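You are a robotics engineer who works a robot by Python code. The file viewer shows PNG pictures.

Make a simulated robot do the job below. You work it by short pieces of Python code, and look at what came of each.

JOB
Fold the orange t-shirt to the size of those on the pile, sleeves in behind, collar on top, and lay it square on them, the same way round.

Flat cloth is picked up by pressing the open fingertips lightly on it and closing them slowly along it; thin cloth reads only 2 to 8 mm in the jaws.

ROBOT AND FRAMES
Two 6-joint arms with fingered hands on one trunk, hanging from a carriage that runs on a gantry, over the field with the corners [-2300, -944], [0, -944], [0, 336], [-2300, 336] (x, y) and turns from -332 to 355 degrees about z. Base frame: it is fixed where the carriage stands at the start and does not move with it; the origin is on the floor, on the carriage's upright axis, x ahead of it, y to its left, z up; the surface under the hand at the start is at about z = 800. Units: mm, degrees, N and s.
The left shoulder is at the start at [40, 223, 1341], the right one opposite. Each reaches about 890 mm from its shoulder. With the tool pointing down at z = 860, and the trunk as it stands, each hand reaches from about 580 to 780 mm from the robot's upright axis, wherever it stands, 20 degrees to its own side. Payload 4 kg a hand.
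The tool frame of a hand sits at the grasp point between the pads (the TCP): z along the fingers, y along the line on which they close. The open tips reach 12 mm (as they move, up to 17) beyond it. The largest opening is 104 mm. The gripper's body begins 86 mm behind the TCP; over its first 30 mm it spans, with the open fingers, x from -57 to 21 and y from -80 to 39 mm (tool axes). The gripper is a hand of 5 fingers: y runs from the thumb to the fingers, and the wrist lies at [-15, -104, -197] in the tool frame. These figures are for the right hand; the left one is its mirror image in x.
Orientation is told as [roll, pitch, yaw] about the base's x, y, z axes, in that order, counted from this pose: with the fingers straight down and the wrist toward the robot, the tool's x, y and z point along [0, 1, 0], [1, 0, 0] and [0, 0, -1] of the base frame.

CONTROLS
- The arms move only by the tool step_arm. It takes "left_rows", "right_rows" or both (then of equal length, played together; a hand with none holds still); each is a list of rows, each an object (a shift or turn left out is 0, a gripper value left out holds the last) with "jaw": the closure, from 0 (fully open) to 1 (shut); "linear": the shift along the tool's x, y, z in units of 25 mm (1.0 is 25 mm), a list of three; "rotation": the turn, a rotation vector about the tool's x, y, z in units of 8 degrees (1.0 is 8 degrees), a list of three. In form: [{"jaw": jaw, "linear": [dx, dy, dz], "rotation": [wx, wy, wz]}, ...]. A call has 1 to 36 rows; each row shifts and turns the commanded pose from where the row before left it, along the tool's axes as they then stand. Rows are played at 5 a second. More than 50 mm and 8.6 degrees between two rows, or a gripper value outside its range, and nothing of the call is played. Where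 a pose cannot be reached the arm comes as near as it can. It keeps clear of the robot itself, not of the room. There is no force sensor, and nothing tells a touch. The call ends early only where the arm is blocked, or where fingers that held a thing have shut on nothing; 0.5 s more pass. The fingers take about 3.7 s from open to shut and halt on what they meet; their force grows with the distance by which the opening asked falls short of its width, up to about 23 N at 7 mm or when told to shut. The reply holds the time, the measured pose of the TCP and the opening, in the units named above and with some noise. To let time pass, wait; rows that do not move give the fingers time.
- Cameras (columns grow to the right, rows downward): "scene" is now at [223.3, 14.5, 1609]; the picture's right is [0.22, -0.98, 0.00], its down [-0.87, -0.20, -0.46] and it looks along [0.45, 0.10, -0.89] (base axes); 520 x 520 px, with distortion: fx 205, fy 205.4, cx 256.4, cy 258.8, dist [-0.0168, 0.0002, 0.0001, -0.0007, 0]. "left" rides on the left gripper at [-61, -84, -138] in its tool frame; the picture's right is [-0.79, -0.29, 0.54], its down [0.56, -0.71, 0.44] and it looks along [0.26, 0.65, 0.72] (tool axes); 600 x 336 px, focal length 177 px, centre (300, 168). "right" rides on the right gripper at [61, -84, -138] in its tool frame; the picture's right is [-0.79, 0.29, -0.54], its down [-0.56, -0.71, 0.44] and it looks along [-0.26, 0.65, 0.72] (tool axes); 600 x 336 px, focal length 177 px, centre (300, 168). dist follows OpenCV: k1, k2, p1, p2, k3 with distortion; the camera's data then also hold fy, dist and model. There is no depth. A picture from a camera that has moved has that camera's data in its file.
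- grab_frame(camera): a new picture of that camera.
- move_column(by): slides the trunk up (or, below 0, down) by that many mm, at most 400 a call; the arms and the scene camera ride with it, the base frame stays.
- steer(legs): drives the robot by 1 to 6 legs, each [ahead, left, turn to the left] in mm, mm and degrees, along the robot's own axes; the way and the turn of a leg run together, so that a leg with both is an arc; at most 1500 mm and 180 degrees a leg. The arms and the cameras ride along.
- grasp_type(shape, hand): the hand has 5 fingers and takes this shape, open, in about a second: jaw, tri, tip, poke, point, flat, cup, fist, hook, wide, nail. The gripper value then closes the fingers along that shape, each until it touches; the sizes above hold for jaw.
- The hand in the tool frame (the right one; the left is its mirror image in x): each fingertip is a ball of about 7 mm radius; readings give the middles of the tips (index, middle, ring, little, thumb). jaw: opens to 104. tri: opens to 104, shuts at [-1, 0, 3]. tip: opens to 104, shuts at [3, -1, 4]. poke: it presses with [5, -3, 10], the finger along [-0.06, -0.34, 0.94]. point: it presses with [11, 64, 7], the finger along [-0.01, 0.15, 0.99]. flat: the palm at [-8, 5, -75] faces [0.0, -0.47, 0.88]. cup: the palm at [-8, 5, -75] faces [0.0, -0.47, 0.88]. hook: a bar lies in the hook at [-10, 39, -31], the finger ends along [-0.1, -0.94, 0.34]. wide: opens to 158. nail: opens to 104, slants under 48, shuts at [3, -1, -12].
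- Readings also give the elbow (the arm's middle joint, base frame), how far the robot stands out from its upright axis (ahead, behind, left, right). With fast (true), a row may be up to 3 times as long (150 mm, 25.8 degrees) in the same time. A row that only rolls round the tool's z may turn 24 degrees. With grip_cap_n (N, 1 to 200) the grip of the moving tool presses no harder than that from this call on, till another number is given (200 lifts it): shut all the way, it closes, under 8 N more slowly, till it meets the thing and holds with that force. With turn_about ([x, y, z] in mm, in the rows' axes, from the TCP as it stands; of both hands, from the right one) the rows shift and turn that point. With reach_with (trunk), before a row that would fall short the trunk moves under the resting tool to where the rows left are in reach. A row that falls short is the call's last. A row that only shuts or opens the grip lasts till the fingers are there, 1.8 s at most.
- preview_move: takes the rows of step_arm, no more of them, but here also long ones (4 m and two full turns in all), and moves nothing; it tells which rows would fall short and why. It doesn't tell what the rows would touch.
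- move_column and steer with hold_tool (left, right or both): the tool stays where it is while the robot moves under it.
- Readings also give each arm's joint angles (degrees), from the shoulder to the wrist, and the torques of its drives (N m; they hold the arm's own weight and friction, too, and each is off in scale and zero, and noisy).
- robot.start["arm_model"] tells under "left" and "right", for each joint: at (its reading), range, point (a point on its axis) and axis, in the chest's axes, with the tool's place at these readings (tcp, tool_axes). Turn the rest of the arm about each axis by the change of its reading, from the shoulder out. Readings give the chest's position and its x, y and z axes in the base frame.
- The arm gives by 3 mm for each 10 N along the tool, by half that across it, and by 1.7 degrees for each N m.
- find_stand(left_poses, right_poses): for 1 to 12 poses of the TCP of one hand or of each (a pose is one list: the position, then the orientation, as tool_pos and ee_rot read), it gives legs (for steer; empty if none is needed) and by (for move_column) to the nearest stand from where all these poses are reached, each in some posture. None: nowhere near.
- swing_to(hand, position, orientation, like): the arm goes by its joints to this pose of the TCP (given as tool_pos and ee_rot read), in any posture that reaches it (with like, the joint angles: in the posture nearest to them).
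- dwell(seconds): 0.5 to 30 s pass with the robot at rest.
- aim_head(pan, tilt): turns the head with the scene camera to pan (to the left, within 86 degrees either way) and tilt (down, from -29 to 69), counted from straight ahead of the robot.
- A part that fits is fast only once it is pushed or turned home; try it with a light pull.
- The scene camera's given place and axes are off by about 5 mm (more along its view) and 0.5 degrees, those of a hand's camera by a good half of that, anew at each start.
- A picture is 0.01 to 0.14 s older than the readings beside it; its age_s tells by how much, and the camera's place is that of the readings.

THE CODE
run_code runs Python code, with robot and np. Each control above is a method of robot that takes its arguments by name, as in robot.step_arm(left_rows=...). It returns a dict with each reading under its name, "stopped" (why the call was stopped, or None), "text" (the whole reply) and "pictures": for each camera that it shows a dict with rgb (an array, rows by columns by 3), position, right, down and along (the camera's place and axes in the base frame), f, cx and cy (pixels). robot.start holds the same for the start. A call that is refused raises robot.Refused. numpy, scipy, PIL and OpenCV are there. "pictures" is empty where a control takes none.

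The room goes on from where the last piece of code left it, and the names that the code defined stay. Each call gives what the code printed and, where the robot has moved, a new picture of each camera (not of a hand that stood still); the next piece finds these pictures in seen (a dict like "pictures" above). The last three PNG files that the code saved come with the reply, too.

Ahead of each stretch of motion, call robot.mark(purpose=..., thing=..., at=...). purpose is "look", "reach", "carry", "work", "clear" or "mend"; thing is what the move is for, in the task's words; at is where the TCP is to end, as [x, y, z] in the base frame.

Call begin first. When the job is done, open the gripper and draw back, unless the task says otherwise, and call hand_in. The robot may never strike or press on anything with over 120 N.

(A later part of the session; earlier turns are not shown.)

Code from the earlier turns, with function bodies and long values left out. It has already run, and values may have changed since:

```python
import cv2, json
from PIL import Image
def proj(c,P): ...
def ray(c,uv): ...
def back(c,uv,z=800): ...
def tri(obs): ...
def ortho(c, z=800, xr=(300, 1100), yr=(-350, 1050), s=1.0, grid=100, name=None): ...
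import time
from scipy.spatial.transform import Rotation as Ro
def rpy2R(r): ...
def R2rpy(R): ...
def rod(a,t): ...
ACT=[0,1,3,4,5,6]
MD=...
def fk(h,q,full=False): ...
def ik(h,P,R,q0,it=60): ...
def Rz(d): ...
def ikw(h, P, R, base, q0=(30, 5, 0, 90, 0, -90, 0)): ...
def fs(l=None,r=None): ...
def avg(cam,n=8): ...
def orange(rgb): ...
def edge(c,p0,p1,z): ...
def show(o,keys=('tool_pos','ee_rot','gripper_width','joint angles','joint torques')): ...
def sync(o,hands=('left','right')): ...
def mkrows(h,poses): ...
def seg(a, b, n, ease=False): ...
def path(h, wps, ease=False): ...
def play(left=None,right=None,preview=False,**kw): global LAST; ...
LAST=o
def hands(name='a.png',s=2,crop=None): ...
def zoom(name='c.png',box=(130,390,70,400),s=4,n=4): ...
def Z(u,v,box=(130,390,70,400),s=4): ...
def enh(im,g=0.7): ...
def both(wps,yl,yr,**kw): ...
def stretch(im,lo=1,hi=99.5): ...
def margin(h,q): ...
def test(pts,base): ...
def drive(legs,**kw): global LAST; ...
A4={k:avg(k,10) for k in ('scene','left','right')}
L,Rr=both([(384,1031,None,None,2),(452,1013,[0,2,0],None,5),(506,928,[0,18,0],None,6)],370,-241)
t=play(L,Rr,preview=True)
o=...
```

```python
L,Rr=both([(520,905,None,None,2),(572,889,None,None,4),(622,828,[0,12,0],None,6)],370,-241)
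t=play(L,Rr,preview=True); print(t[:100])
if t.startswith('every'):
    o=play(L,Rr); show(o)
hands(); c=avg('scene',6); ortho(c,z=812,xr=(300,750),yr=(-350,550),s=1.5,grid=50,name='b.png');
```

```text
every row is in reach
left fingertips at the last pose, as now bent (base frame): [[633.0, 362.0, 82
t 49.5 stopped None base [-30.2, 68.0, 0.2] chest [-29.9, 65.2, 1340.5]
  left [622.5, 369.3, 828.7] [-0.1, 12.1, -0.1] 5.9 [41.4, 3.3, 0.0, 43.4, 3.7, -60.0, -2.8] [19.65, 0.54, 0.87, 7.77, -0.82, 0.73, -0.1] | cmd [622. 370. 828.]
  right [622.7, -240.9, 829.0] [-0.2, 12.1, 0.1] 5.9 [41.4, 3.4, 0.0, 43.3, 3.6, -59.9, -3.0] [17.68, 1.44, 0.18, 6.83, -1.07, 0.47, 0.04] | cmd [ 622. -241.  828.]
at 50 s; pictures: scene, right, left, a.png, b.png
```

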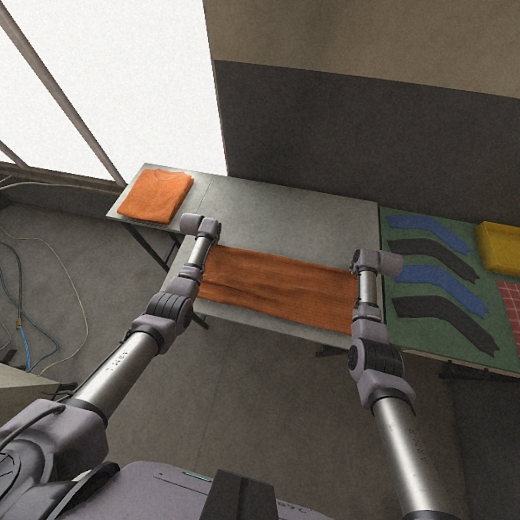

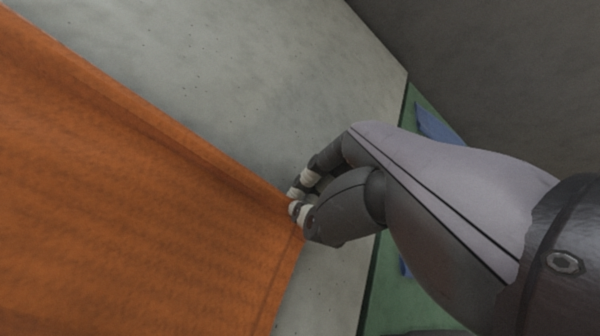

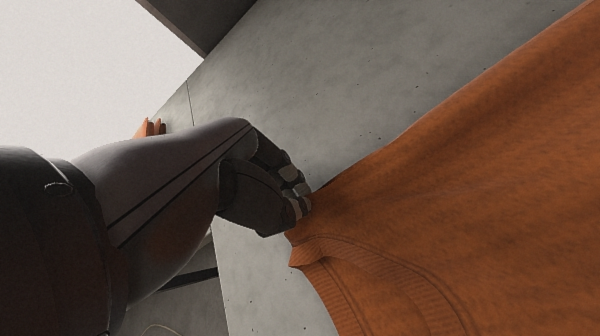

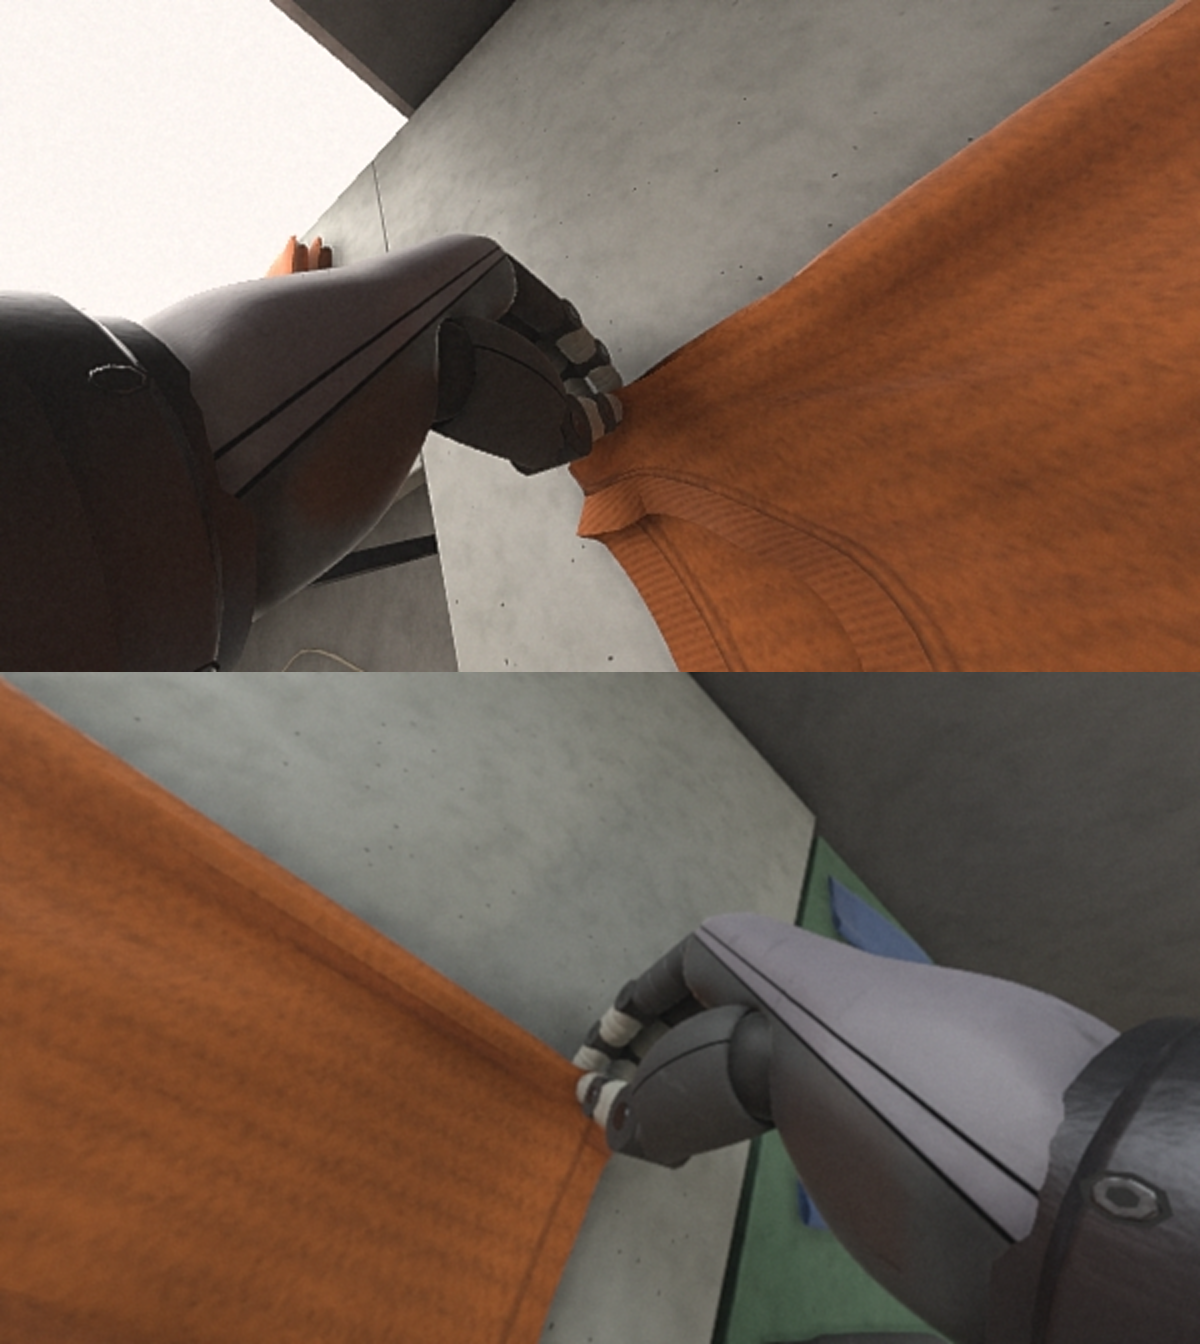

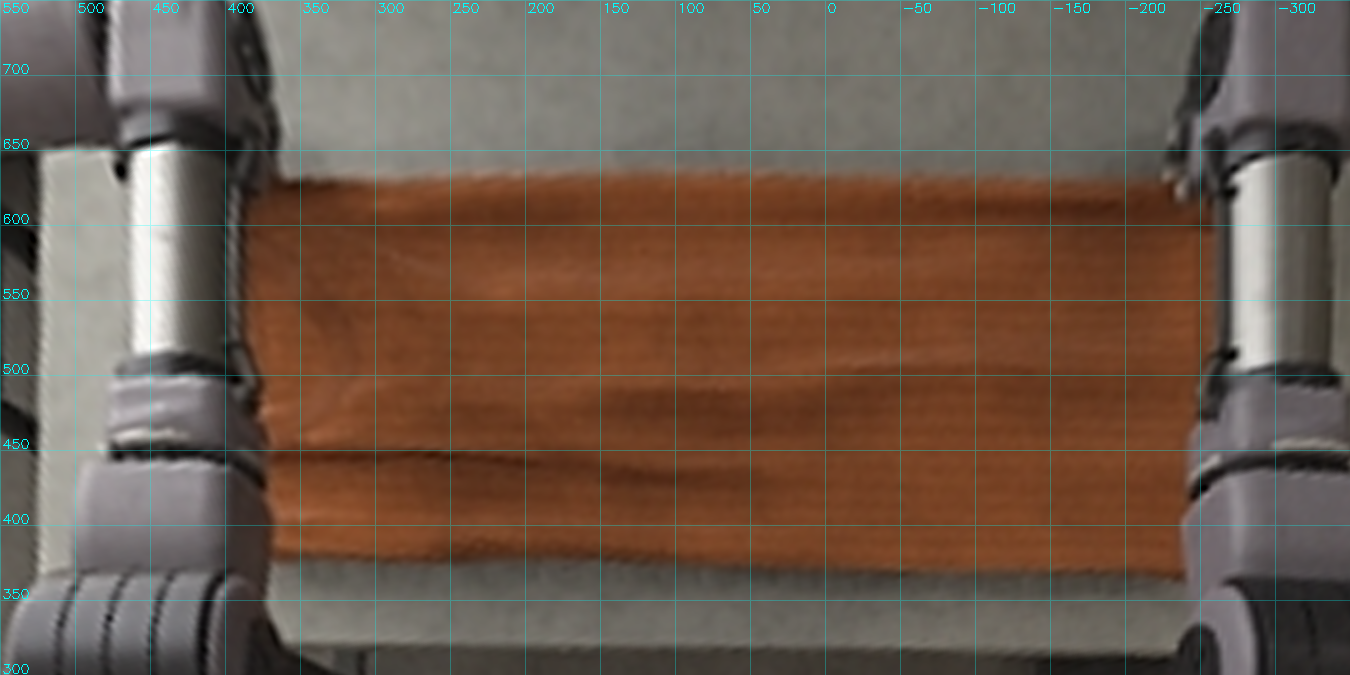

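```python
robot.mark(purpose='work',thing='orange t-shirt, draw the far fold out to width',at=[646,370,823])
L=path('left',[([646,370,823],[0,7,0],None,5)]); Rr=path('right',[([636,-241,823],[0,7,0],None,5)])
t=play(L,Rr,preview=True); print(t[:100])
if t.startswith('every'):
    o=play(L,Rr); show(o)
hands(); c=avg('scene',6); ortho(c,z=812,xr=(300,750),yr=(-350,550),s=1.5,grid=50,name='b.png');
```

```text
every row is in reach
left fingertips at the last pose, as now bent (base frame): [[658.0, 362.0, 81
t 51.2 stopped None base [-30.3, 68.0, 0.2] chest [-30.2, 65.2, 1340.5]
  left [645.5, 369.8, 822.9] [0.2, 7.2, -0.1] 5.9 [44.1, 3.1, 0.0, 36.3, 3.8, -50.6, -3.3] [20.25, 0.41, 0.88, 8.27, -0.92, 1.04, -0.06] | cmd [646. 370. 823.]
  right [635.7, -240.6, 823.2] [0.1, 7.2, 0.2] 5.9 [40.7, 3.5, 0.0, 42.5, 4.5, -53.5, -3.4] [18.21, 2.23, 0.21, 7.06, -0.97, 0.53, 0.02] | cmd [ 636. -241.  823.]
at 51 s; pictures: scene, right, left, a.png, b.png
```

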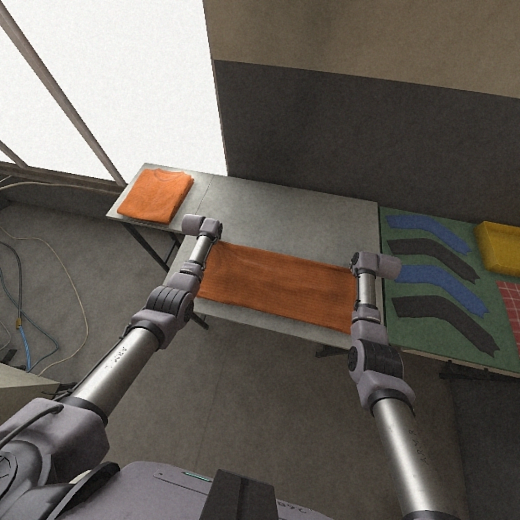

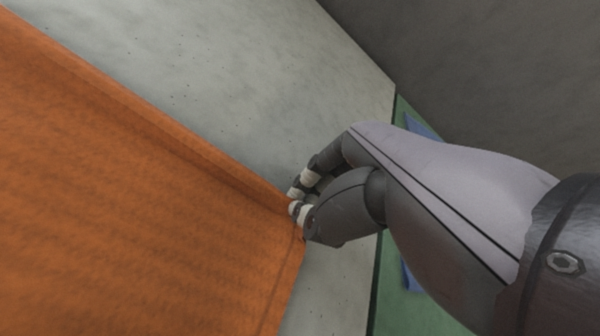

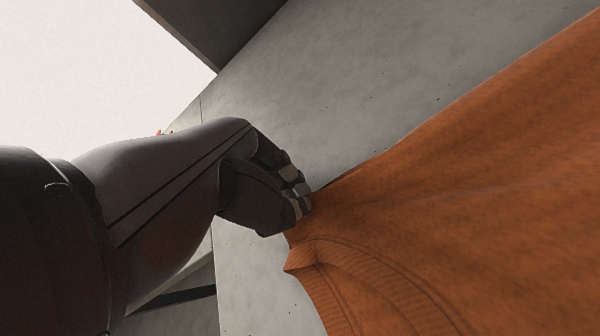

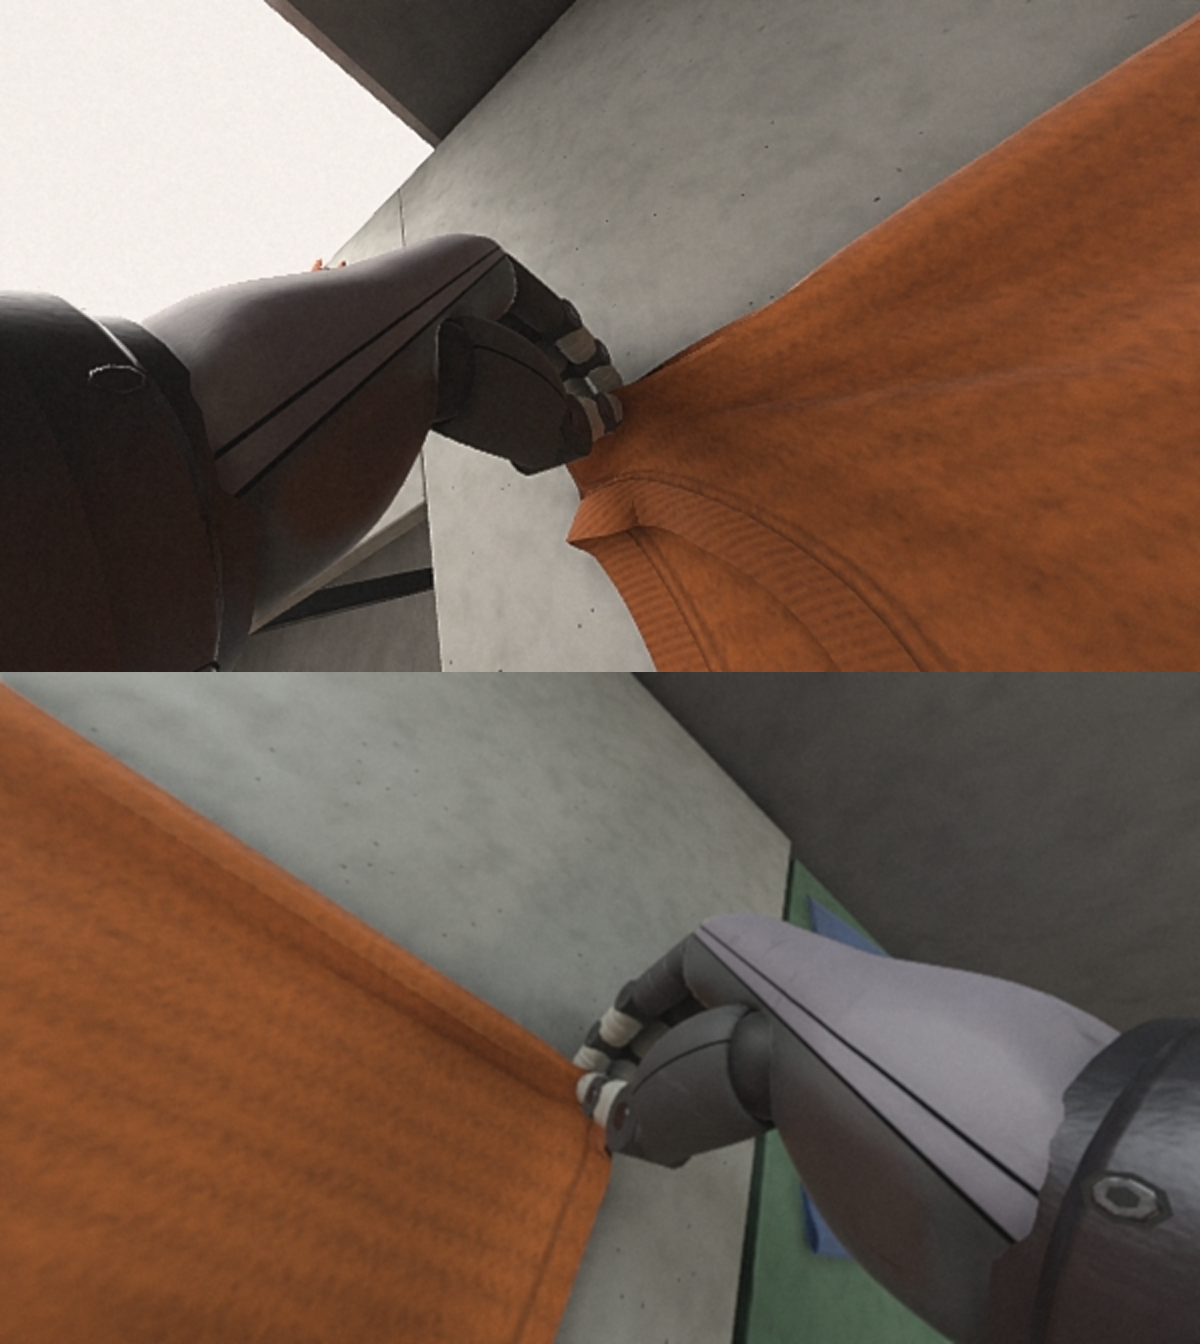

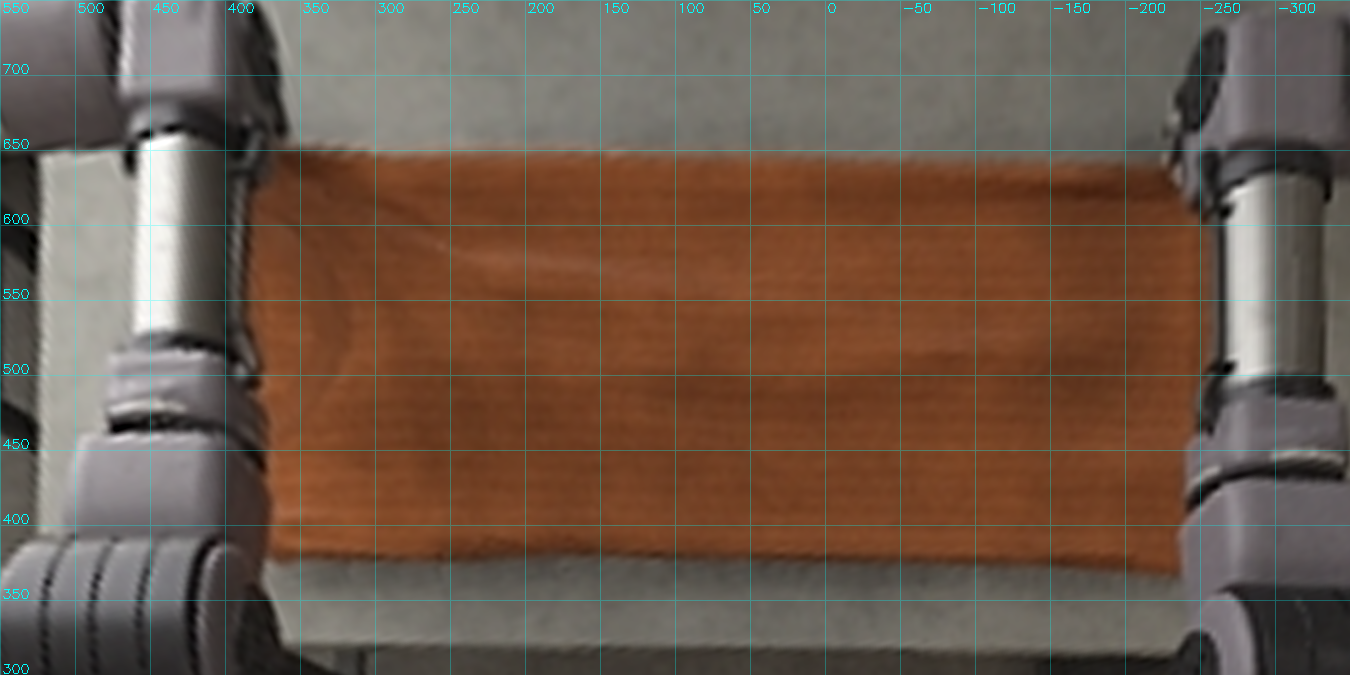

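```python
def Rt(yaw,tilt,az=None):
    # tool down at yaw, then fingers tipped by tilt toward azimuth az
    if az is None: az=yaw
    a=np.array([np.sin(np.radians(az)),-np.cos(np.radians(az)),0])
    return rod(a,np.radians(tilt))@rpy2R([0,0,yaw])
print(Rt(0,30)[:,2],R2rpy(Rt(0,30)))
def track(h,poses,base,q0):
    q=np.array(q0,float); out=[]
    for p,R in poses:
        q,e,el=ikw(h,p,R,base,q); out.append((q.copy(),e,el))
    return out
res=[]
for bx in (0,-40):
 for by in (-250,-200,-150,-100,-50,0,65):
  for hd in (0,15,30,45,60):
   for zc in (1340,):
    base=(bx,by,hd,zc); worst=99;bad=0;m5=99
    for h,x in (('left',402),('right',626)):
        ps=[([x,66,811+360*t],Rt(90,25*t)) for t in np.linspace(0,1,4)]
        for q,e,el in track(h,ps,base,(20,10,0,90,0,-70,0)):
            bad=max(bad,e); worst=min(worst,margin(h,q)); m5=min(m5,abs(q[5]))
    res.append((round(bad,1),round(worst,1),round(m5),base))
res.sort(key=lambda r:(r[0]>1,-r[1] if r[0]<=1 else r[0]))
for r in res[:15]: print(r)
```

```text
[ 0.5  0.  -0.9] [  0. -30.   0.]
(np.float64(145.9), np.float64(0.0), 57, (-40, -250, 15, 1340))
(np.float64(170.7), np.float64(0.0), 51, (-40, -100, 0, 1340))
(np.float64(187.8), np.float64(0.0), 51, (0, -150, 0, 1340))
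(np.float64(194.9), np.float64(0.0), 50, (-40, -150, 0, 1340))
(np.float64(195.1), np.float64(0.0), 60, (-40, -200, 15, 1340))
(np.float64(215.8), np.float64(0.0), 54, (-40, -50, 0, 1340))
(np.float64(248.6), np.float64(0.0), 50, (0, -200, 0, 1340))
(np.float64(249.3), np.float64(0.0), 61, (-40, -150, 15, 1340))
(np.float64(252.0), np.float64(0.0), 48, (-40, -200, 0, 1340))
(np.float64(255.3), np.float64(0.0), 58, (-40, 0, 0, 1340))
(np.float64(276.0), np.float64(0.0), 54, (-40, -250, 30, 1340))
(np.float64(287.5), np.float64(0.0), 55, (0, -250, 30, 1340))
(np.float64(292.0), np.float64(0.0), 52, (-40, -100, 15, 1340))
(np.float64(309.1), np.float64(0.0), 48, (0, -250, 0, 1340))
(np.float64(310.1), np.float64(0.0), 47, (-40, -250, 0, 1340))
at 51 s; pictures: none, as the robot has not moved
```

```python
for base in ((0,-150,30,1340),(0,-250,40,1340),(0,-150,30,1500)):
    print(base)
    for h,x in (('left',402),('right',626)):
        ps=[([x,66,811+360*t],Rt(90,25*t)) for t in np.linspace(0,1,4)]
        for q,e,el in track(h,ps,base,(20,10,0,90,0,-70,0)): print('  ',h,q,round(e,1),el)
```

```text
(0, -150, 30, 1340)
   left [  4.4 -23.    0.   65.3 -85.  -72.5  88.1] 236.1 [  37.7  -26.  1026.5]
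   left [  -0.8  -23.     0.    83.7 -110.2  -70.6   74.9] 321.2 [  12.7  -40.4 1022.9]
   left [  -7.1  -23.     0.    92.6 -140.9  -59.8   75.4] 343.1 [ -17.4  -57.8 1021.9]
   left [-66.  -23.    0.  130.8 -92.3  75.8  21.3] 557.7 [-249.5 -191.9 1183.5]
   right [ 49.9  -4.6   0.   27.   32.3 -59.4 -69.4] 0.0 [ 376.5 -158.3 1142.3]
   right [ 39.1  -2.8   0.   66.8  35.8 -80.7 -56.5] 0.0 [ 345.8 -188.2 1092.5]
   right [ 40.7   0.2   0.   83.3  44.4 -89.8 -45.9] 0.0 [ 360.8 -200.3 1098.8]
   right [ 46.7   3.8   0.   91.7  53.8 -93.2 -35.1] 0.0 [ 391.9 -207.7 1126.5]
(0, -250, 40, 1340)
   left [ 13.8 -23.    0.   55.4 -77.4 -68.6  83.5] 196.0 [  54.1  -89.  1039.6]
   left [  8.1 -23.    0.   77.6 -96.8 -70.3  67.3] 291.8 [  30.9 -108.5 1030.7]
   left [   7.2  -23.     0.    88.3 -120.9  -64.8   59.4] 343.8 [  27.3 -111.5 1029.6]
   left [   7.1  -23.     0.    93.1 -142.7  -57.2   59.6] 350.1 [  26.7 -112.  1029.4]
   right [ 51.   -2.3   0.   25.8  30.3 -54.4 -60.8] 14.4 [ 384.2 -200.4 1147. ]
   right [ 42.2  -0.4   0.   60.9  34.3 -73.2 -51. ] 0.0 [ 366.6 -230.4 1105.3]
   right [ 42.5   2.4   0.   79.2  40.9 -82.8 -41.5] 0.0 [ 378.2 -242.4 1107. ]
   right [ 47.8   5.6   0.   88.5  48.2 -87.1 -32.1] 0.0 [ 405.5 -244.6 1132.4]
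(0, -150, 30, 1500)
   left [ 40.8 -23.    0.    2.  -83.8 -57.8 148.8] 105.1 [ 189.5   61.6 1280.1]
   left [  8.  -23.    0.   47.6 -92.3 -71.9 106.7] 194.1 [  54.3  -16.4 1190.5]
   left [  -1.6  -23.     0.    72.4 -112.7  -71.1   90.4] 271.5 [   8.8  -42.7 1182.5]
   left [  -8.4  -23.     0.    86.4 -138.9  -62.3   85.9] 300.6 [ -23.8  -61.5 1182.2]
   right [ 40.6  -4.1   0.   23.2  27.4 -45.4 -69.3] 97.7 [ 347.3 -178.8 1259.1]
   right [ 46.   -1.7   0.   27.   44.4 -55.  -78.6] 17.3 [ 373.3 -179.9 1282.7]
   right [ 36.3   0.4   0.   62.   47.6 -71.9 -64.6] 0.0 [ 345.  -211.  1240.7]
   right [ 35.3   3.5   0.   81.5  54.5 -79.9 -52.2] 0.0 [ 349.7 -229.5 1237.1]
at 51 s; pictures: none, as the robot has not moved
```

```python
import itertools
def chk(h,poses,base,q0=(20,10,0,90,0,-70,0)):
    r=track(h,poses,base,q0)
    return max(e for q,e,el in r),min(margin(h,q) for q,e,el in r),r
t0=time.time(); res=[]
for by,hd,zc in itertools.product((-350,-300,-250,-200,-150,-100,-50,0,65),(0,10,20,30,40,50),(1200,1270,1340)):
    base=(0,by,hd,zc)
    okR=[];okL=[]
    for yw in (45,60,75,90,105,120):
        e,m,_=chk('right',[([626,66,811],Rt(yw,0))],base)
        if e<1 and m>1: okR.append((yw,round(m)))
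    if not okR: continue
    for yw in (0,15,30,45,60,75,90):
        e,m,_=chk('left',[([402,66,811],Rt(yw,0))],base)
        if e<1 and m>1: okL.append((yw,round(m)))
    if okL: print(base,'L',okL,'R',okR)
print(time.time()-t0)
```

```text
(0, -300, 30, 1200) L [(0, 3)] R [(60, 3)]
20.410172939300537
at 51 s; pictures: none, as the robot has not moved
```

```python
def rodv(a,t):
    K=np.zeros(a.shape[:-1]+(3,3)); K[...,0,1]=-a[...,2];K[...,0,2]=a[...,1];K[...,1,0]=a[...,2];K[...,1,2]=-a[...,0];K[...,2,0]=-a[...,1];K[...,2,1]=a[...,0]
    return np.eye(3)+np.sin(t)[:,None,None]*K+(1-np.cos(t))[:,None,None]*(K@K)
def fkv(h,Q):
    m=MD[h];N=len(Q);R=np.tile(np.eye(3),(N,1,1));t=np.zeros((N,3));pts=[];axs=[]
    for j in ACT:
        p=R@m['pt'][j]+t;a=R@m['ax'][j];pts.append(p);axs.append(a)
        Rj=rodv(a,np.radians(Q[:,j]-m['at'][j]));R=Rj@R;t=np.einsum('nij,nj->ni',Rj,t-p)+p
    return R@m['tcp']+t,R@m['R'],np.stack(pts,1),np.stack(axs,1)
def ikv(h,P,R,B,Q0=None,it=45):
    # P (N,3), R (N,3,3), B (N,4)
    P=np.array(P,float);R=np.array(R);B=np.array(B,float);N=len(P);m=MD[h]
    Bz=rodv(np.tile([0,0,1.],(N,1)),np.radians(B[:,2]));o=B[:,[0,1,3]]
    Pc=np.einsum('nji,nj->ni',Bz,P-o);Rc=Bz.transpose(0,2,1)@R
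    Q=np.tile([25.,10,0,80,0,-65,0],(N,1)) if Q0 is None else np.array(Q0,float).copy()
    for i in range(it):
        p,r,pts,axs=fkv(h,Q)
        e=np.c_[Pc-p,200*Ro.from_matrix(Rc@r.transpose(0,2,1)).as_rotvec()]
        J=np.concatenate([np.cross(axs,p[:,None]-pts),200*axs],2).transpose(0,2,1)
        dq=np.degrees(np.linalg.solve(J.transpose(0,2,1)@J+(100 if i<it-15 else 10)*np.eye(6),np.einsum('nji,nj->ni',J,e)[...,None])[...,0])
        dq*=np.minimum(1,15/np.maximum(np.abs(dq).max(1),1e-9))[:,None]
        Q[:,ACT]+=dq;Q=np.clip(Q,m['rng'][:,0],m['rng'][:,1])
    mg=np.minimum(Q-m['rng'][:,0],m['rng'][:,1]-Q)[:,ACT].min(1)
    ptsw=np.einsum('nij,nkj->nki',Bz,pts)+o[:,None]
    return Q,np.linalg.norm(e,axis=1),mg,ptsw
t0=time.time()
bases=[(0,by,hd,zc) for by in range(-450,101,25) for hd in range(0,61,5) for zc in (1150,1250,1340)]
yl=(-45,-30,-15,0,15,30,45,60); yr=(30,45,60,75,90)
FL={};FR={}
for y in yl:
    Q,e,mg,_=ikv('left',[[398,66,811]]*len(bases),[Rt(y,0)]*len(bases),bases); FL[y]=np.where(e<1,mg,-1)
for y in yr:
    Q,e,mg,_=ikv('right',[[630,66,811]]*len(bases),[Rt(y,0)]*len(bases),bases); FR[y]=np.where(e<1,mg,-1)
for a in yl:
    print(a,[(b,round(float(np.minimum(FL[a],FR[b]).max()),1),bases[np.minimum(FL[a],FR[b]).argmax()][1:]) for b in yr])
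print(time.time()-t0)
```

```text
-45 [(30, 7.0, (-325, 40, 1250)), (45, 9.3, (-400, 45, 1150)), (60, 9.6, (-400, 45, 1150)), (75, 7.7, (-250, 30, 1250)), (90, 4.2, (-325, 40, 1150))]
-30 [(30, 5.7, (-325, 40, 1250)), (45, 8.1, (-400, 45, 1150)), (60, 8.1, (-375, 40, 1150)), (75, 8.2, (-325, 35, 1150)), (90, 6.3, (-275, 30, 1150))]
-15 [(30, 4.0, (-375, 40, 1150)), (45, 5.7, (-375, 40, 1150)), (60, 7.5, (-375, 40, 1150)), (75, 5.3, (-325, 35, 1150)), (90, 1.7, (-275, 30, 1150))]
0 [(30, 3.6, (-375, 40, 1150)), (45, 3.6, (-375, 40, 1150)), (60, 4.7, (-350, 35, 1150)), (75, 2.0, (-275, 25, 1150)), (90, -1.0, (-450, 0, 1150))]
15 [(30, 0.3, (-350, 35, 1150)), (45, 0.3, (-350, 35, 1150)), (60, 1.3, (-325, 30, 1150)), (75, -1.0, (-450, 0, 1150)), (90, -1.0, (-450, 0, 1150))]
30 [(30, -1.0, (-450, 0, 1150)), (45, -1.0, (-450, 0, 1150)), (60, -1.0, (-450, 0, 1150)), (75, -1.0, (-450, 0, 1150)), (90, -1.0, (-450, 0, 1150))]
45 [(30, -1.0, (-450, 0, 1150)), (45, -1.0, (-450, 0, 1150)), (60, -1.0, (-450, 0, 1150)), (75, -1.0, (-450, 0, 1150)), (90, -1.0, (-450, 0, 1150))]
60 [(30, -1.0, (-450, 0, 1150)), (45, -1.0, (-450, 0, 1150)), (60, -1.0, (-450, 0, 1150)), (75, -1.0, (-450, 0, 1150)), (90, -1.0, (-450, 0, 1150))]
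3.9778847694396973
at 51 s; pictures: none, as the robot has not moved
```

```python
def getbase(o=None):
    o=o or LAST; c=o['chest position']; a=o['chest axes'][0]
    return (c[0],c[1],float(np.degrees(np.arctan2(a[1],a[0]))),c[2])
def conv(p,R,b_from,b_to):
    # same pose relative to the trunk, at another stand
    B1=Rz(b_from[2]);B2=Rz(b_to[2]);o1=np.array([b_from[0],b_from[1],b_from[3]]);o2=np.array([b_to[0],b_to[1],b_to[3]])
    return B2@B1.T@(np.array(p,float)-o1)+o2,B2@B1.T@R
PICK=(-3,-345,35,1160)
for z in (811,870):
    for h,x,yw in (('left',396,-5),('right',622,62)):
        Q,e,mg,pts=ikv(h,[[x,66,z]],[Rt(yw,0)],[PICK]); print(z,h,Q[0],e,mg,pts[0,2])
b=getbase()
pl,Rl=conv([396,66,870],Rt(-5,0),PICK,b); pr,Rr_=conv([622,66,870],Rt(62,0),PICK,b); print(pl,pr)
robot.mark(purpose='clear',thing='orange t-shirt, far fold',at=[652,370,885])
L=path('left',[([657,370,827],None,0.70,6),([655,370,880],[0,0,0],0.55,3)]); Rr=path('right',[([647,-241,827],None,0.70,6),([645,-241,880],[0,0,0],0.55,3)])
t=play(L,Rr,preview=True); print(t[:60])
o=play(L,Rr); show(o)
robot.mark(purpose='reach',thing='orange t-shirt, middle line for the half fold',at=[396,66,870])
L=path('left',[(pl,Rl,0.45,11)],ease=True); Rr=path('right',[(pr,Rr_,0.35,11)],ease=True)
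t=play(L,Rr,preview=True); print(t[:500])
if t.startswith('every'):
    o=play(L,Rr); show(o)
c=avg('scene',6); ortho(c,z=812,xr=(300,750),yr=(-350,550),s=1.5,grid=50,name='b.png');
```

```text
811 left [ 25.8 -16.9   0.   99.4   5.9 -95.5 -34.5] [0.] [6.1] [  99.2 -123.7  876.9]
811 right [ 65.1 -18.2   0.   23.1   0.2 -53.1 -12.9] [0.] [4.8] [ 349.4 -239.3 1050. ]
870 left [  31.1  -18.1    0.   103.     4.8 -104.   -32.3] [0.] [4.9] [ 122.8 -115.   895.6]
870 right [ 64.5 -19.    0.   35.   -0.7 -64.4 -12.3] [0.] [4.] [ 344.8 -237.1 1047.5]
[ 532.4  173.1 1050.5] [ 717.5   43.5 1050.5]
every row is in reach
left fingertips at the last pose, as n
t 53.6 stopped None base [-30.3, 68.0, 0.2] chest [-30.3, 65.2, 1340.5]
  left [654.5, 369.7, 880.0] [0.0, -0.2, 0.0] 42.2 [37.2, 3.6, 0.0, 57.1, 4.3, -57.2, -2.4] [19.6, 1.34, 0.69, 8.16, -0.64, 1.11, -0.1] | cmd [655. 370. 880.]
  right [644.3, -241.1, 881.1] [-0.2, 0.0, 0.1] 41.9 [35.0, 3.9, 0.0, 61.1, 4.5, -59.1, -2.4] [17.94, 1.99, 0.13, 6.89, -0.8, 0.62, -0.01] | cmd [ 645. -241.  880.]
left hand would fall short: row 11 (row 11: the arm would meet the robot's body; short by 16.0 mm and 2.0 degrees; another posture of the arm reaches the last pose; with reach_with the robot looks for a place from which the rows are in reach)
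left fingertips at the last pose, as now bent (base frame): [[550.0, 147.0, 1047.0], [562.0, 161.0, 1047.0], [574.0, 175.0, 1051.0], [587.0, 191.0, 1063.0], [510.0, 192.0, 1048.0]]
right fingertips at the last pose, as now bent (base frame): [[740.0, 64.0,
at 54 s; pictures: scene, right, left, b.png
```

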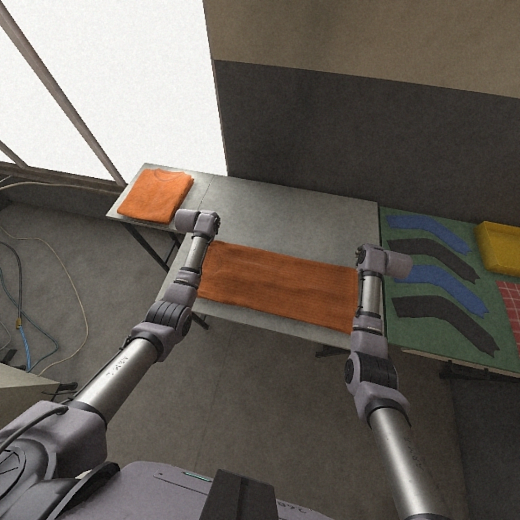

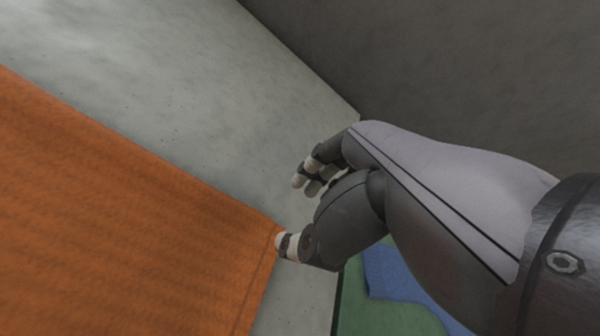

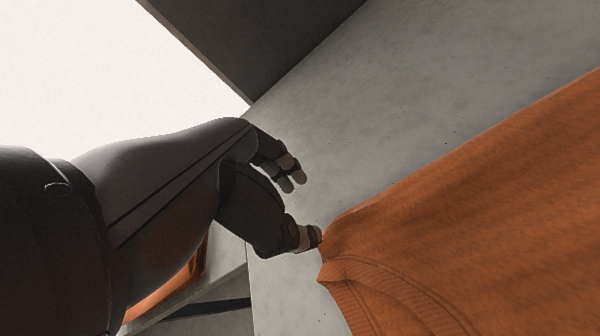

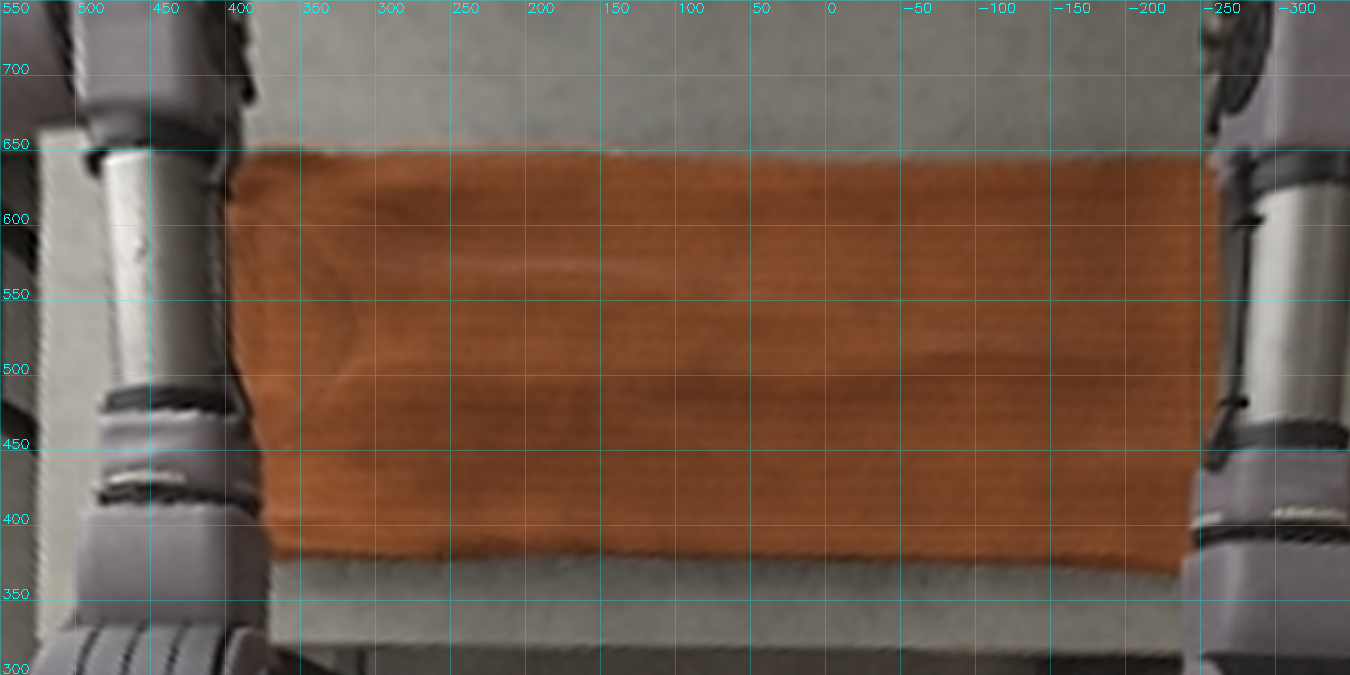

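```python
def fkw(h,q,base):
    p,R=fk(h,q); B=Rz(base[2]); return B@p+np.array([base[0],base[1],base[3]]),B@R
def prev_q(h,qs):
    b=getbase(); ps=[fkw(h,q,b)+(None,) for q in qs]
    return play(**{h:ps},preview=True)
qn=np.array(LAST['left_joint angles'])
for q0 in (0,15,25,35,45,55,70,90):
    tgt=np.array([q0,5,0,80 if q0>10 else 100,0,-70,0.])
    qs=[qn+(tgt-qn)*t for t in np.linspace(0.1,1,10)]
    for a in range(0,24,1):
        q=tgt.copy(); q[1]=-a; qs.append(q)
    print(q0,prev_q('left',qs).split('\n')[0][:170])
```

```text
0 left hand would fall short: row 23, 24, 25, 26, 27, 28, 29, 30, 31, 32, 33, 34 (row 23: the arm would meet the robot's body; short by 5.0 mm and 0.0 degrees; the last pos
15 left hand would fall short: row 23, 24, 25, 26, 27, 28, 29, 30, 31, 32, 33, 34 (row 23: the arm would meet the robot's body; short by 11.0 mm and 1.0 degrees; the last po
25 left hand would fall short: row 25, 26, 27, 28, 29, 30, 31, 32, 33, 34 (row 25: the arm would meet the robot's body; short by 4.0 mm and 0.0 degrees; the last pose is in 
35 left hand would fall short: row 29, 30, 31, 32, 33, 34 (row 29: the arm would meet the robot's body; short by 7.0 mm and 1.0 degrees; the last pose is in reach with the t
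45 left hand would fall short: row 32, 33, 34 (row 32: the arm would meet the robot's body; short by 4.0 mm and 0.0 degrees; the last pose is in reach with the trunk moved b
55 every row is in reach
70 every row is in reach
90 every row is in reach
at 54 s; pictures: scene
```

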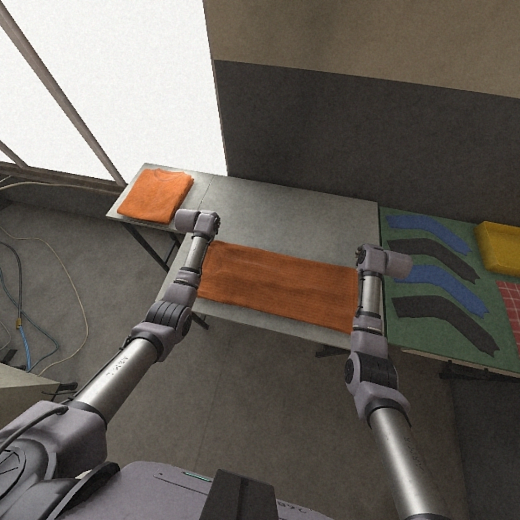

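```python
def bodym(Q): return Q[:,1]-np.interp(Q[:,0],[15,25,35,45,55],[-11,-13,-17,-20,-23])
bases=[(-3,by,hd,zc) for by in range(-475,-149,15) for hd in np.arange(15,51,2.5) for zc in (1080,1120,1160,1200,1250)]
yl=(-45,-30,-15,0); yr=(45,60,75,90)
FL={};FR={}
def feas(h,P,R,bases):
    Q,e,mg,_=ikv(h,[P]*len(bases),[R]*len(bases),bases); return np.where(e<1,np.minimum(mg,bodym(Q)),-9)
for y in yl: FL[y]=np.minimum(feas('left',[394,66,811],Rt(y,0),bases),feas('left',[394,66,850],Rt(y,0),bases))
for y in yr: FR[y]=np.minimum(feas('right',[624,66,811],Rt(y,0),bases),feas('right',[624,66,850],Rt(y,0),bases))
for a in yl:
    print(a,[(b,round(float(np.minimum(FL[a],FR[b]).max()),1),tuple(float(v) for v in bases[np.minimum(FL[a],FR[b]).argmax()][1:])) for b in yr])
```

```text
-45 [(45, 8.2, (-415.0, 47.5, 1160.0)), (60, 8.2, (-415.0, 47.5, 1160.0)), (75, 6.1, (-415.0, 50.0, 1160.0)), (90, 4.1, (-400.0, 50.0, 1120.0))]
-30 [(45, 7.3, (-445.0, 50.0, 1080.0)), (60, 6.8, (-430.0, 47.5, 1080.0)), (75, 5.7, (-430.0, 50.0, 1080.0)), (90, 1.9, (-385.0, 45.0, 1080.0))]
-15 [(45, 4.2, (-445.0, 50.0, 1080.0)), (60, 4.2, (-445.0, 50.0, 1080.0)), (75, 1.8, (-430.0, 50.0, 1080.0)), (90, -1.4, (-385.0, 45.0, 1080.0))]
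0 [(45, 1.6, (-385.0, 37.5, 1080.0)), (60, 1.2, (-355.0, 32.5, 1080.0)), (75, -1.8, (-355.0, 35.0, 1080.0)), (90, -9.0, (-475.0, 15.0, 1080.0))]
at 54 s; pictures: none, as the robot has not moved
```

```python
PICK=(-3,-420,47,1110)
for z in (811,865):
    for h,x,yw in (('left',394,-25),('right',622,65)):
        Q,e,mg,pts=ikv(h,[[x,66,z]],[Rt(yw,0)],[PICK]); print(z,h,Q[0],e,mg,bodym(Q),pts[0,2])
b=getbase()
pl,Rl=conv([394,66,865],Rt(-25,0),PICK,b); pr,Rr_=conv([622,66,865],Rt(65,0),PICK,b); print(pl,pr)
L=path('left',[(pl,Rl,0.45,12)],ease=True); Rr=path('right',[(pr,Rr_,0.35,12)],ease=True)
t=play(L,Rr,preview=True); print(t[:300])
def leg(b0,b1):
    th=b1[2]-b0[2]; d=np.array([b1[0]-b0[0],b1[1]-b0[1],0.]); v=Rz(-b0[2]-th/2)@d
    k=1 if abs(th)<1e-3 else np.radians(th/2)/np.sin(np.radians(th/2))
    return [float(v[0]*k),float(v[1]*k),float(th)]
if t.startswith('every'):
    o=play(L,Rr); show(o)
    o=drive([leg(getbase(),PICK)]); show(o); print(getbase())
c=avg('scene',6); ortho(c,z=812,xr=(300,750),yr=(-350,550),s=1.5,grid=50,name='b.png');
```

```text
811 left [  47.7  -15.8    0.    71.8   22.  -101.   -53.9] [0.] [7.2] [5.] [ 110.7 -108.4  909.7]
811 right [ 71.6 -10.    0.   20.7   3.1 -56.  -10.4] [0.] [13.] [13.] [ 369.3 -259.8 1031.7]
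865 left [  51.9  -16.1    0.    74.5   22.9 -106.7  -50.1] [0.] [6.9] [5.9] [ 121.3 -100.1  929.7]
865 right [ 72.1 -10.3   0.   29.5   2.6 -65.3  -9.5] [0.] [12.7] [12.7] [ 368.5 -258.5 1034.7]
[ 595.9  106.4 1095.5] [ 751.4  -60.4 1095.5]
every row is in reach
left fingertips at the last pose, as now bent (base frame): [[598.0, 75.0, 1092.0], [615.0, 80.0, 1092.0], [632.0, 86.0, 1096.0], [652.0, 92.0, 1108.0], [587.0, 134.0, 1093.0]]
right fingertips at the last pose, as now bent (base frame): [[777.0, -44.0, 1092.0], [783.0, -61.0, 
t 56.5 stopped None base [-30.2, 68.0, 0.2] chest [-30.3, 65.1, 1340.5]
  left [596.1, 105.9, 1096.0] [0.2, 0.2, -72.2] 56.8 [52.0, -16.3, 0.0, 74.4, 22.5, -106.8, -50.4] [20.69, -4.03, 0.7, 7.39, 0.06, 0.69, -0.11] | cmd [ 595.9  106.4 1095.5]
  right [750.8, -60.8, 1096.0] [-0.3, 0.2, 17.9] 67.0 [72.0, -10.4, 0.0, 29.8, 2.2, -65.6, -9.4] [23.22, -1.1, 0.2, 7.16, -0.71, 0.73, 0.06] | cmd [ 751.4  -60.4 1095.5]
t 59.6 stopped None base [-0.4, -428.0, 46.6] chest [-0.7, -428.2, 1340.5]
  left [398.1, 56.5, 1096.2] [0.2, 0.1, -25.2] 56.8 [51.9, -16.3, 0.0, 74.5, 22.5, -106.8, -50.3] [20.68, -5.04, 0.67, 6.99, 0.03, 0.65, -0.08] | cmd [ 398.1   56.5 1096.2]
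  right [625.4, 55.6, 1096.2] [-0.2, 0.1, 64.7] 67.3 [71.9, -10.4, 0.0, 29.9, 2.2, -65.6, -9.3] [22.79, -0.95, 0.17, 6.87, -0.72, 0.68, 0.03] | cmd [ 625.4   55.6 1096.2]
(-0.7, -428.2, 46.82749438475714, 1340.5)
at 60 s; pictures: scene, right, left, b.png
```

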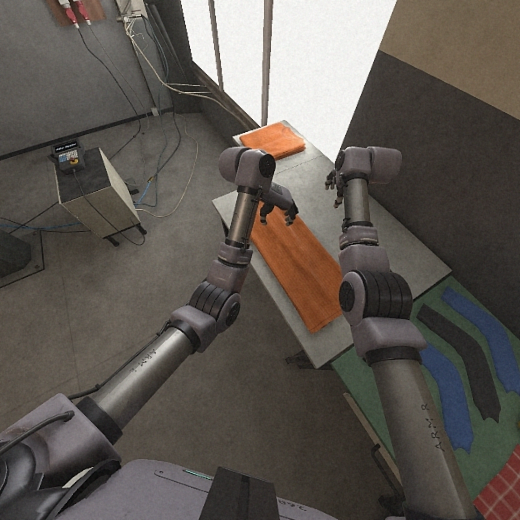

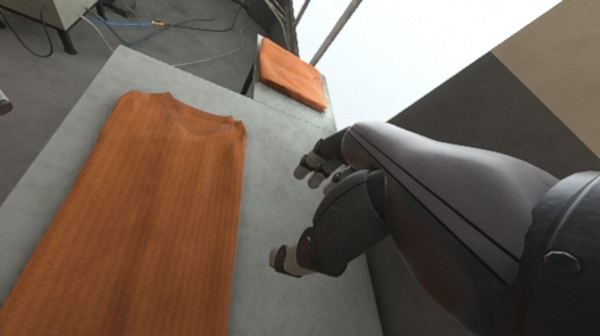

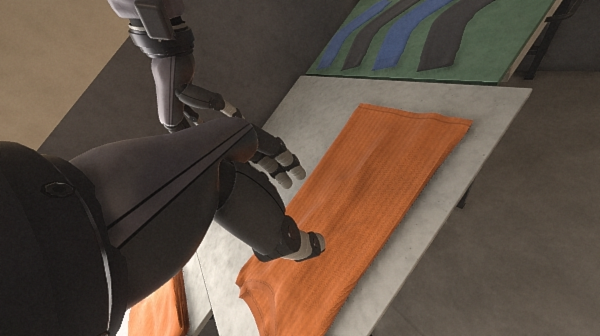

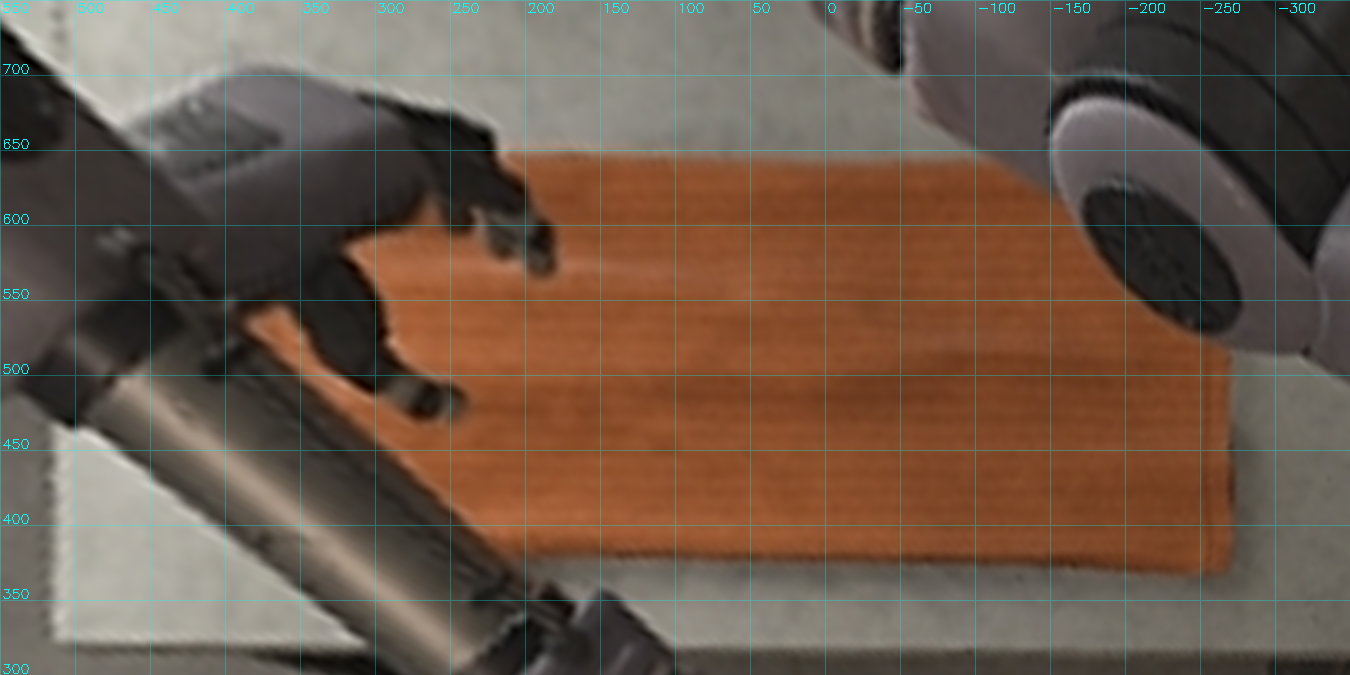

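```python
A5={k:avg(k,8) for k in ('scene','left','right')}
a=ortho(A5['left'],z=812,xr=(330,700),yr=(-320,480),s=1.5,grid=50); b=ortho(A5['right'],z=812,xr=(330,700),yr=(-320,480),s=1.5,grid=50)
Image.fromarray(np.vstack([a,b])).save('a.png')
kw=dict(xr=(640,1060),yr=(580,950),s=1.2,grid=50)
rows=[]
for z in (835,845):
    rows.append(np.hstack([ortho(c,z=z,**kw) for c in (A4['scene'],A5['scene'],A5['right'])]))
Image.fromarray(np.vstack(rows)).save('b.png')
Image.fromarray(cv2.resize(A5['right']['rgb'][20:130,235:345],None,fx=8,fy=8,interpolation=cv2.INTER_CUBIC)).save('c.png')
```

```text
at 60 s; pictures: a.png, b.png, c.png
```

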